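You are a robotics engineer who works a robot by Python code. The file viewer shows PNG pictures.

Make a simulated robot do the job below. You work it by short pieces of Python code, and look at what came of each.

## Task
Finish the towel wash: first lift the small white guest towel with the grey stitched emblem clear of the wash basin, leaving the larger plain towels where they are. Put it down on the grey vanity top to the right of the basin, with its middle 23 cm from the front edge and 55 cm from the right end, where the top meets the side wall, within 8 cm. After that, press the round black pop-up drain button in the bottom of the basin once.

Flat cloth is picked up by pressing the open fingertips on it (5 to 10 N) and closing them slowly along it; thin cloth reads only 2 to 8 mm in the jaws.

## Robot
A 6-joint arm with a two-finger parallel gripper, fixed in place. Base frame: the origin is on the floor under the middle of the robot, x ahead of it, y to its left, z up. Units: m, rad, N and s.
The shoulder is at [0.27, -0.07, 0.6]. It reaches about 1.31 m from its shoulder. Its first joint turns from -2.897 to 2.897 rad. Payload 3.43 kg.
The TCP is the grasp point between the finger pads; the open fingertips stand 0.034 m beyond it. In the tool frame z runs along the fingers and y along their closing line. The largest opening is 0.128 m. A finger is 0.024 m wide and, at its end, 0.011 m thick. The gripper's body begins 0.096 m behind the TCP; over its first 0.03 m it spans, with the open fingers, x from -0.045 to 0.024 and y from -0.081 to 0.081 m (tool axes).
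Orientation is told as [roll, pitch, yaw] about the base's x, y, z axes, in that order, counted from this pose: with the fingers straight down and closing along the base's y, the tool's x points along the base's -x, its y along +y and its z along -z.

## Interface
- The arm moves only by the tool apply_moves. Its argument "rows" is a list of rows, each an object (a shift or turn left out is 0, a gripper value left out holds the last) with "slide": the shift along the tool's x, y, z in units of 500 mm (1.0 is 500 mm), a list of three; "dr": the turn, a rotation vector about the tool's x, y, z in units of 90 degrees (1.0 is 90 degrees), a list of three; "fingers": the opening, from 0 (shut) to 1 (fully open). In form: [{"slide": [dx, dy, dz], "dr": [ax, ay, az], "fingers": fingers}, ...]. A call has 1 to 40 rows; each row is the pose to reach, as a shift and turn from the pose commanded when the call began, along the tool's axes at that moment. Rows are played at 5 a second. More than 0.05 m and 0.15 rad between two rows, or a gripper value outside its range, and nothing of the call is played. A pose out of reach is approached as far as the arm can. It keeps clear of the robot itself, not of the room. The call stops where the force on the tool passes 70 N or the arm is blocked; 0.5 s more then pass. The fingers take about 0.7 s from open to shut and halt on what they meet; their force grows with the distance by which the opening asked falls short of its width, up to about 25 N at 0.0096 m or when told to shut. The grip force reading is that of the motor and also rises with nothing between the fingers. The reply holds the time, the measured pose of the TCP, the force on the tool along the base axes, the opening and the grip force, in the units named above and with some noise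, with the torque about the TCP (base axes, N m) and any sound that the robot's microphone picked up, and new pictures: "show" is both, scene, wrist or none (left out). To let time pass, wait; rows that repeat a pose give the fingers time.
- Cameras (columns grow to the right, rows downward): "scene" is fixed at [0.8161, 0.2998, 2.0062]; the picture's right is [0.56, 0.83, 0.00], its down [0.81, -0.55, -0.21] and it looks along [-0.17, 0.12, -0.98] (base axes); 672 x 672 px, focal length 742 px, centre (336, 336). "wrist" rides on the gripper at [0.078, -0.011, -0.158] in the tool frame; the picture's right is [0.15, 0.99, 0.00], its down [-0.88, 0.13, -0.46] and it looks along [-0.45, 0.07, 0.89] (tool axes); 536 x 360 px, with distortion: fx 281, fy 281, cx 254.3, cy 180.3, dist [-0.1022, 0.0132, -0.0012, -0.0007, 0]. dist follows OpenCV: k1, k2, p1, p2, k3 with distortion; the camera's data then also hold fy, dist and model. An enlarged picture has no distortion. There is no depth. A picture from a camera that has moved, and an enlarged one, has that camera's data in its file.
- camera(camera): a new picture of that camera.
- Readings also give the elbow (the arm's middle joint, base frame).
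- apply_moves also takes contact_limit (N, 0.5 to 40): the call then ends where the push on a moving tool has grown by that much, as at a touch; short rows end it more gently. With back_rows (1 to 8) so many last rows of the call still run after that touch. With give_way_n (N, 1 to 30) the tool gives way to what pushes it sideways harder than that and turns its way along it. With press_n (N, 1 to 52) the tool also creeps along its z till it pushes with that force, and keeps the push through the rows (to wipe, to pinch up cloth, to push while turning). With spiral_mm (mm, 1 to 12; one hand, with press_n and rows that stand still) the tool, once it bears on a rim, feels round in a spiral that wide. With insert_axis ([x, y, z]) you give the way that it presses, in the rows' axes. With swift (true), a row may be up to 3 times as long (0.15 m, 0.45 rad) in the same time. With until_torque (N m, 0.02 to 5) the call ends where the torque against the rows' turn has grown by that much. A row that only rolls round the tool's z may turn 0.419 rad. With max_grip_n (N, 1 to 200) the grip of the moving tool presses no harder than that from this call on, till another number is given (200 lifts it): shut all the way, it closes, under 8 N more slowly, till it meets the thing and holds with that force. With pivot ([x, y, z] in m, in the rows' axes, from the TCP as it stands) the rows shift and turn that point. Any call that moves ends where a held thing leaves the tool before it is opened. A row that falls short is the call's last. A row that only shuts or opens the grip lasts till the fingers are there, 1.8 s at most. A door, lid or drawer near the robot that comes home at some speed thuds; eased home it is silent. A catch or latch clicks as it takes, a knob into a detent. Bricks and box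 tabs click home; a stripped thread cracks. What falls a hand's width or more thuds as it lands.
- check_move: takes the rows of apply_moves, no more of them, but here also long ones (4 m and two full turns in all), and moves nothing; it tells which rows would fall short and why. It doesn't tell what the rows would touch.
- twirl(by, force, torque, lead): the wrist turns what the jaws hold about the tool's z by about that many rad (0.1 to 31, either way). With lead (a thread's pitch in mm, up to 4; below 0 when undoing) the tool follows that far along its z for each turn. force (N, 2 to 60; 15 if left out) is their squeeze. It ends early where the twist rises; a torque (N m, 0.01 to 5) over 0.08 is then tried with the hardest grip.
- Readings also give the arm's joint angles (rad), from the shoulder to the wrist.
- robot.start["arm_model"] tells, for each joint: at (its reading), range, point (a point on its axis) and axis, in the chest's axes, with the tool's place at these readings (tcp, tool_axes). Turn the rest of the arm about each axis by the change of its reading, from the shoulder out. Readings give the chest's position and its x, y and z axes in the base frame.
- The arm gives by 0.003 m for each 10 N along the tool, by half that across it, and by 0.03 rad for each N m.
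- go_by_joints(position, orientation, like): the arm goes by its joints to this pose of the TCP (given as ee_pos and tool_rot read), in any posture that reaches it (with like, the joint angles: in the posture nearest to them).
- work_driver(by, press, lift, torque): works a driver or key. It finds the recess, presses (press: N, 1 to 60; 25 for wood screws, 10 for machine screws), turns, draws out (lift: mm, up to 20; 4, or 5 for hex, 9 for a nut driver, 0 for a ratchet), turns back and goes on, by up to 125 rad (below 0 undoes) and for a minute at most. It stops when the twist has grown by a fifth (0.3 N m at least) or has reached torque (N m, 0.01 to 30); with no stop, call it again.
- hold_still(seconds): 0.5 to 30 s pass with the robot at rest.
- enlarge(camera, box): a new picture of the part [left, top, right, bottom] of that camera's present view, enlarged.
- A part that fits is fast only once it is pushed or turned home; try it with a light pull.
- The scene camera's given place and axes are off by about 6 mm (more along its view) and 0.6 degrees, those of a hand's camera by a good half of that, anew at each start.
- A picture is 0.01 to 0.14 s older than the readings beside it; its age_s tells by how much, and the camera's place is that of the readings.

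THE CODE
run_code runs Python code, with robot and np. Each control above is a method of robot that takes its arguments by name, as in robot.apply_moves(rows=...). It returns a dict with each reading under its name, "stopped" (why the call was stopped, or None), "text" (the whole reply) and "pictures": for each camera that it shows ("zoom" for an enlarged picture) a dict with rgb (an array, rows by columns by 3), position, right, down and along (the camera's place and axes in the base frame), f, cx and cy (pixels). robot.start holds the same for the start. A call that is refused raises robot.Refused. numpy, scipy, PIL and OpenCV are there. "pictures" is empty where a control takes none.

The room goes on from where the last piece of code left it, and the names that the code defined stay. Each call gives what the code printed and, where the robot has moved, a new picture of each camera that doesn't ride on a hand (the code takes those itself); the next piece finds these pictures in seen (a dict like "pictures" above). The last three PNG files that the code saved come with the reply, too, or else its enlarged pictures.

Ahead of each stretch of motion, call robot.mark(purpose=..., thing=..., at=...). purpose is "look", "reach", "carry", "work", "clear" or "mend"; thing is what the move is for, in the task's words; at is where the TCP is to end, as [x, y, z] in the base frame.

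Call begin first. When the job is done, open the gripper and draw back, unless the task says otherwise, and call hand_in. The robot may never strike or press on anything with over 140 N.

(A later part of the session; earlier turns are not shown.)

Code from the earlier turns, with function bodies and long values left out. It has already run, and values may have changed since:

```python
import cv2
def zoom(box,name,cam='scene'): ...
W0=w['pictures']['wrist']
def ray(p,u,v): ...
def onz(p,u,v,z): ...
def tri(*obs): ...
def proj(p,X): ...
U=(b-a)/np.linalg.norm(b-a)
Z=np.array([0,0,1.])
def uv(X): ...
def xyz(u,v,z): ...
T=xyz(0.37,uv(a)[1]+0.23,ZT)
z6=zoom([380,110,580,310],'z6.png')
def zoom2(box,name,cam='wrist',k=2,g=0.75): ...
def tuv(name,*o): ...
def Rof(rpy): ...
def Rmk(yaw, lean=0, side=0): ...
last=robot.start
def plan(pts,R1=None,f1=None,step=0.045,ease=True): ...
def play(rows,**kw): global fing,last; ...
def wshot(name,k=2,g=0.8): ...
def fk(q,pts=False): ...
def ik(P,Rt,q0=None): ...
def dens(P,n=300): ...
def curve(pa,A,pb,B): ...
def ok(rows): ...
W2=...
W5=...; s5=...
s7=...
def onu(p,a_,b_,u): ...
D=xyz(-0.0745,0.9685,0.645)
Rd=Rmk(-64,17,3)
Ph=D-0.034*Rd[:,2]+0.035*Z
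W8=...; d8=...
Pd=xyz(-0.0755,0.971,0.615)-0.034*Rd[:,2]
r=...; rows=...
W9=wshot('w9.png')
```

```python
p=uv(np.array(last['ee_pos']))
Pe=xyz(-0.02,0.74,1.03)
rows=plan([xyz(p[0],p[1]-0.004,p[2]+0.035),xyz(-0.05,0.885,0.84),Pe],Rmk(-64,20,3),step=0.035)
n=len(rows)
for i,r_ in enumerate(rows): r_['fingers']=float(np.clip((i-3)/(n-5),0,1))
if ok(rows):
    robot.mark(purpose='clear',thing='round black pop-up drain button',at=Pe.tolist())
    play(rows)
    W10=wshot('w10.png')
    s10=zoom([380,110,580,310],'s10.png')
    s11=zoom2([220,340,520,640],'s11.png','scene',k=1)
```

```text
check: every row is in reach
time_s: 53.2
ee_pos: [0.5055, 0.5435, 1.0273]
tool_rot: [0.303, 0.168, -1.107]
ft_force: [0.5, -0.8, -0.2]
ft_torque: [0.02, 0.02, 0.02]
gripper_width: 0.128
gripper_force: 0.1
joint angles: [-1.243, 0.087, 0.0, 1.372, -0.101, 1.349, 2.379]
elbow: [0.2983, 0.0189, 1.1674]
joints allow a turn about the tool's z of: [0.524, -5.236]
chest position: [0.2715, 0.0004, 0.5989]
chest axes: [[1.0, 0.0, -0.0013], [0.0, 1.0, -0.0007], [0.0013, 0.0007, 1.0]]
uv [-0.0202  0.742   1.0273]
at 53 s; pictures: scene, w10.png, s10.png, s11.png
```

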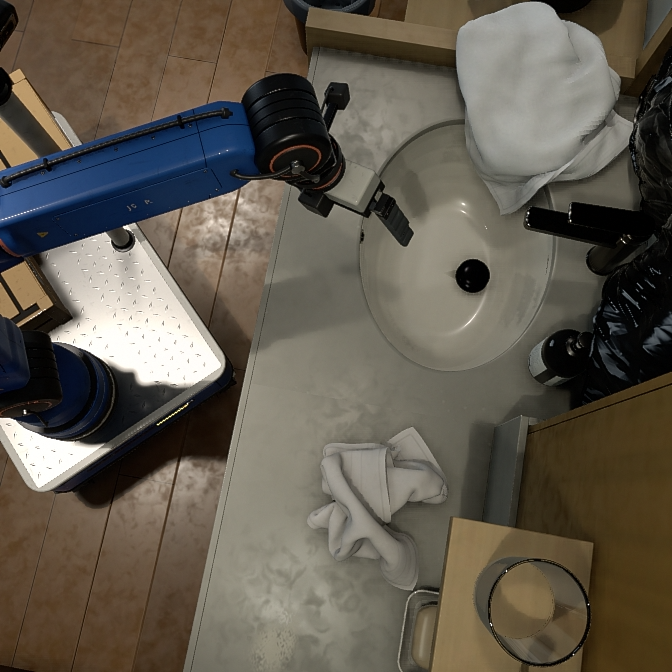

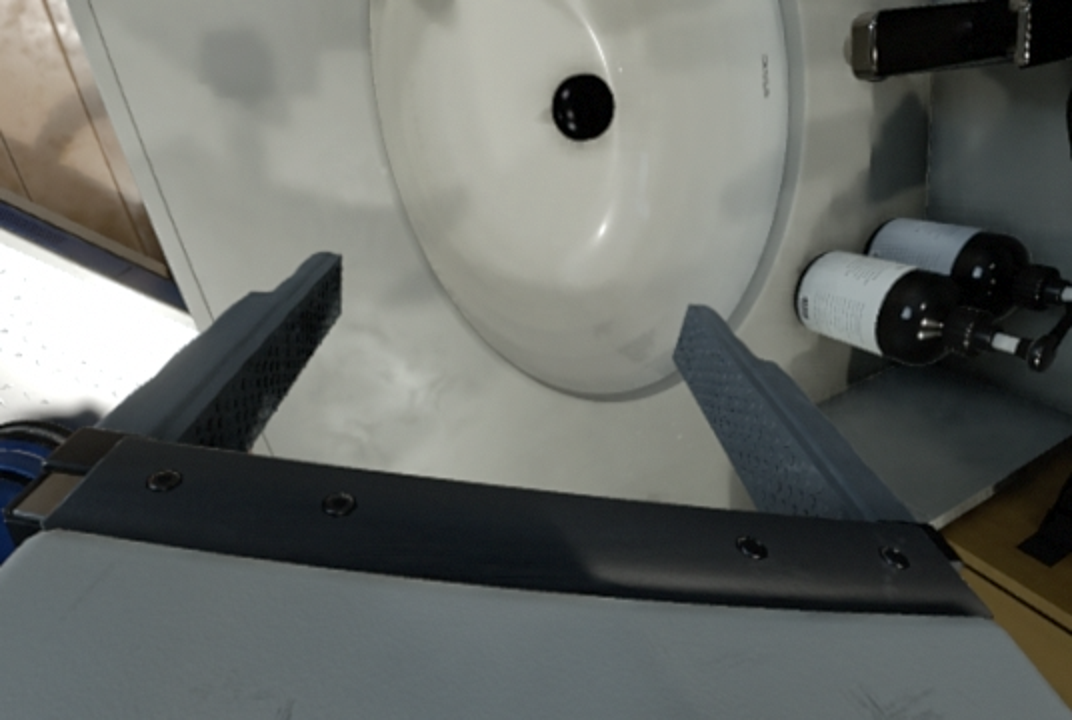

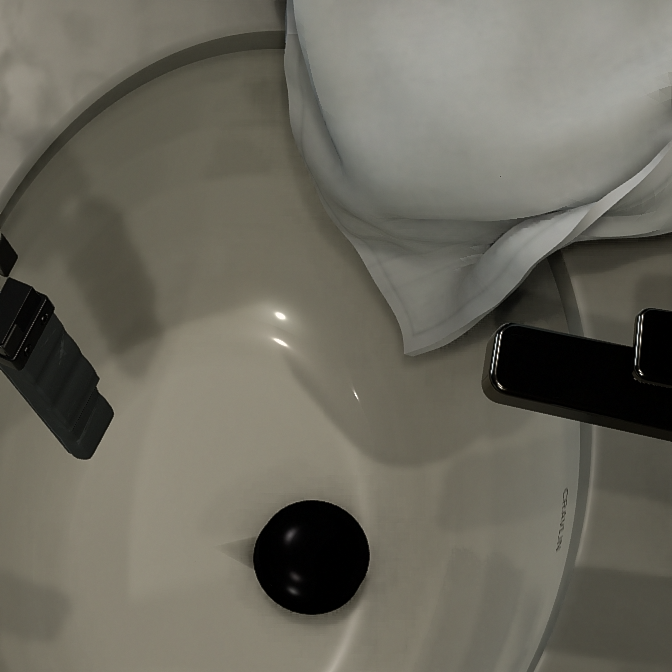

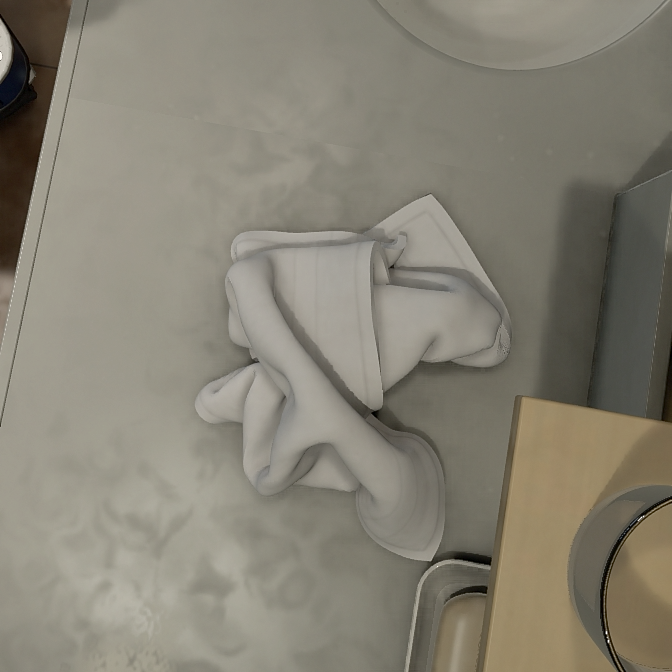

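```python
poly=[(232,240),(365,232),(430,195),(510,315),(500,365),(425,362),(383,410),(430,440),(445,500),(432,560),(365,530),(355,490),(262,493),(243,425),(197,410),(250,360),(228,335)]
Q=np.array([uv(onz(s11,*q,0.83))[:2] for q in poly],np.float32);m=cv2.moments(Q)
c=np.array([m['m10'],m['m01']])/m['m00'];print('from wall',0.92-c[0],'from front',c[1]-0.608,Q.min(0),Q.max(0))
for P_ in (W8,W9):
    g=P_['rgb'].mean(2);mk=np.zeros(g.shape,np.uint8);mk[90:195,185:290]=g[90:195,185:290]<55
    cs=max(cv2.findContours(mk,cv2.RETR_EXTERNAL,cv2.CHAIN_APPROX_NONE)[0],key=len)[:,0]
    cs=cs[(cs[:,1]<134)|(cs[:,0]<226)];Dn=np.array([ray(P_,*q)[1] for q in cs])
    a_=np.linalg.lstsq(Dn,np.ones(len(Dn)),rcond=None)[0];ang=np.arccos(1/np.linalg.norm(a_))
    print(ang,uv(P_['position']+a_/np.linalg.norm(a_)*0.0315/np.sin(ang)))
```

```text
from wall 0.5500596801186441 from front 0.24379999867010838 [0.2506 0.7514] [0.4926 0.9534]
0.13451706693210588 [-0.0786  0.9652  0.651 ]
0.1406833749171755 [-0.0777  0.9654  0.6428]
at 53 s; pictures: none, as the robot has not moved
```

Request:
hand_in()

```text
Handed in.
```

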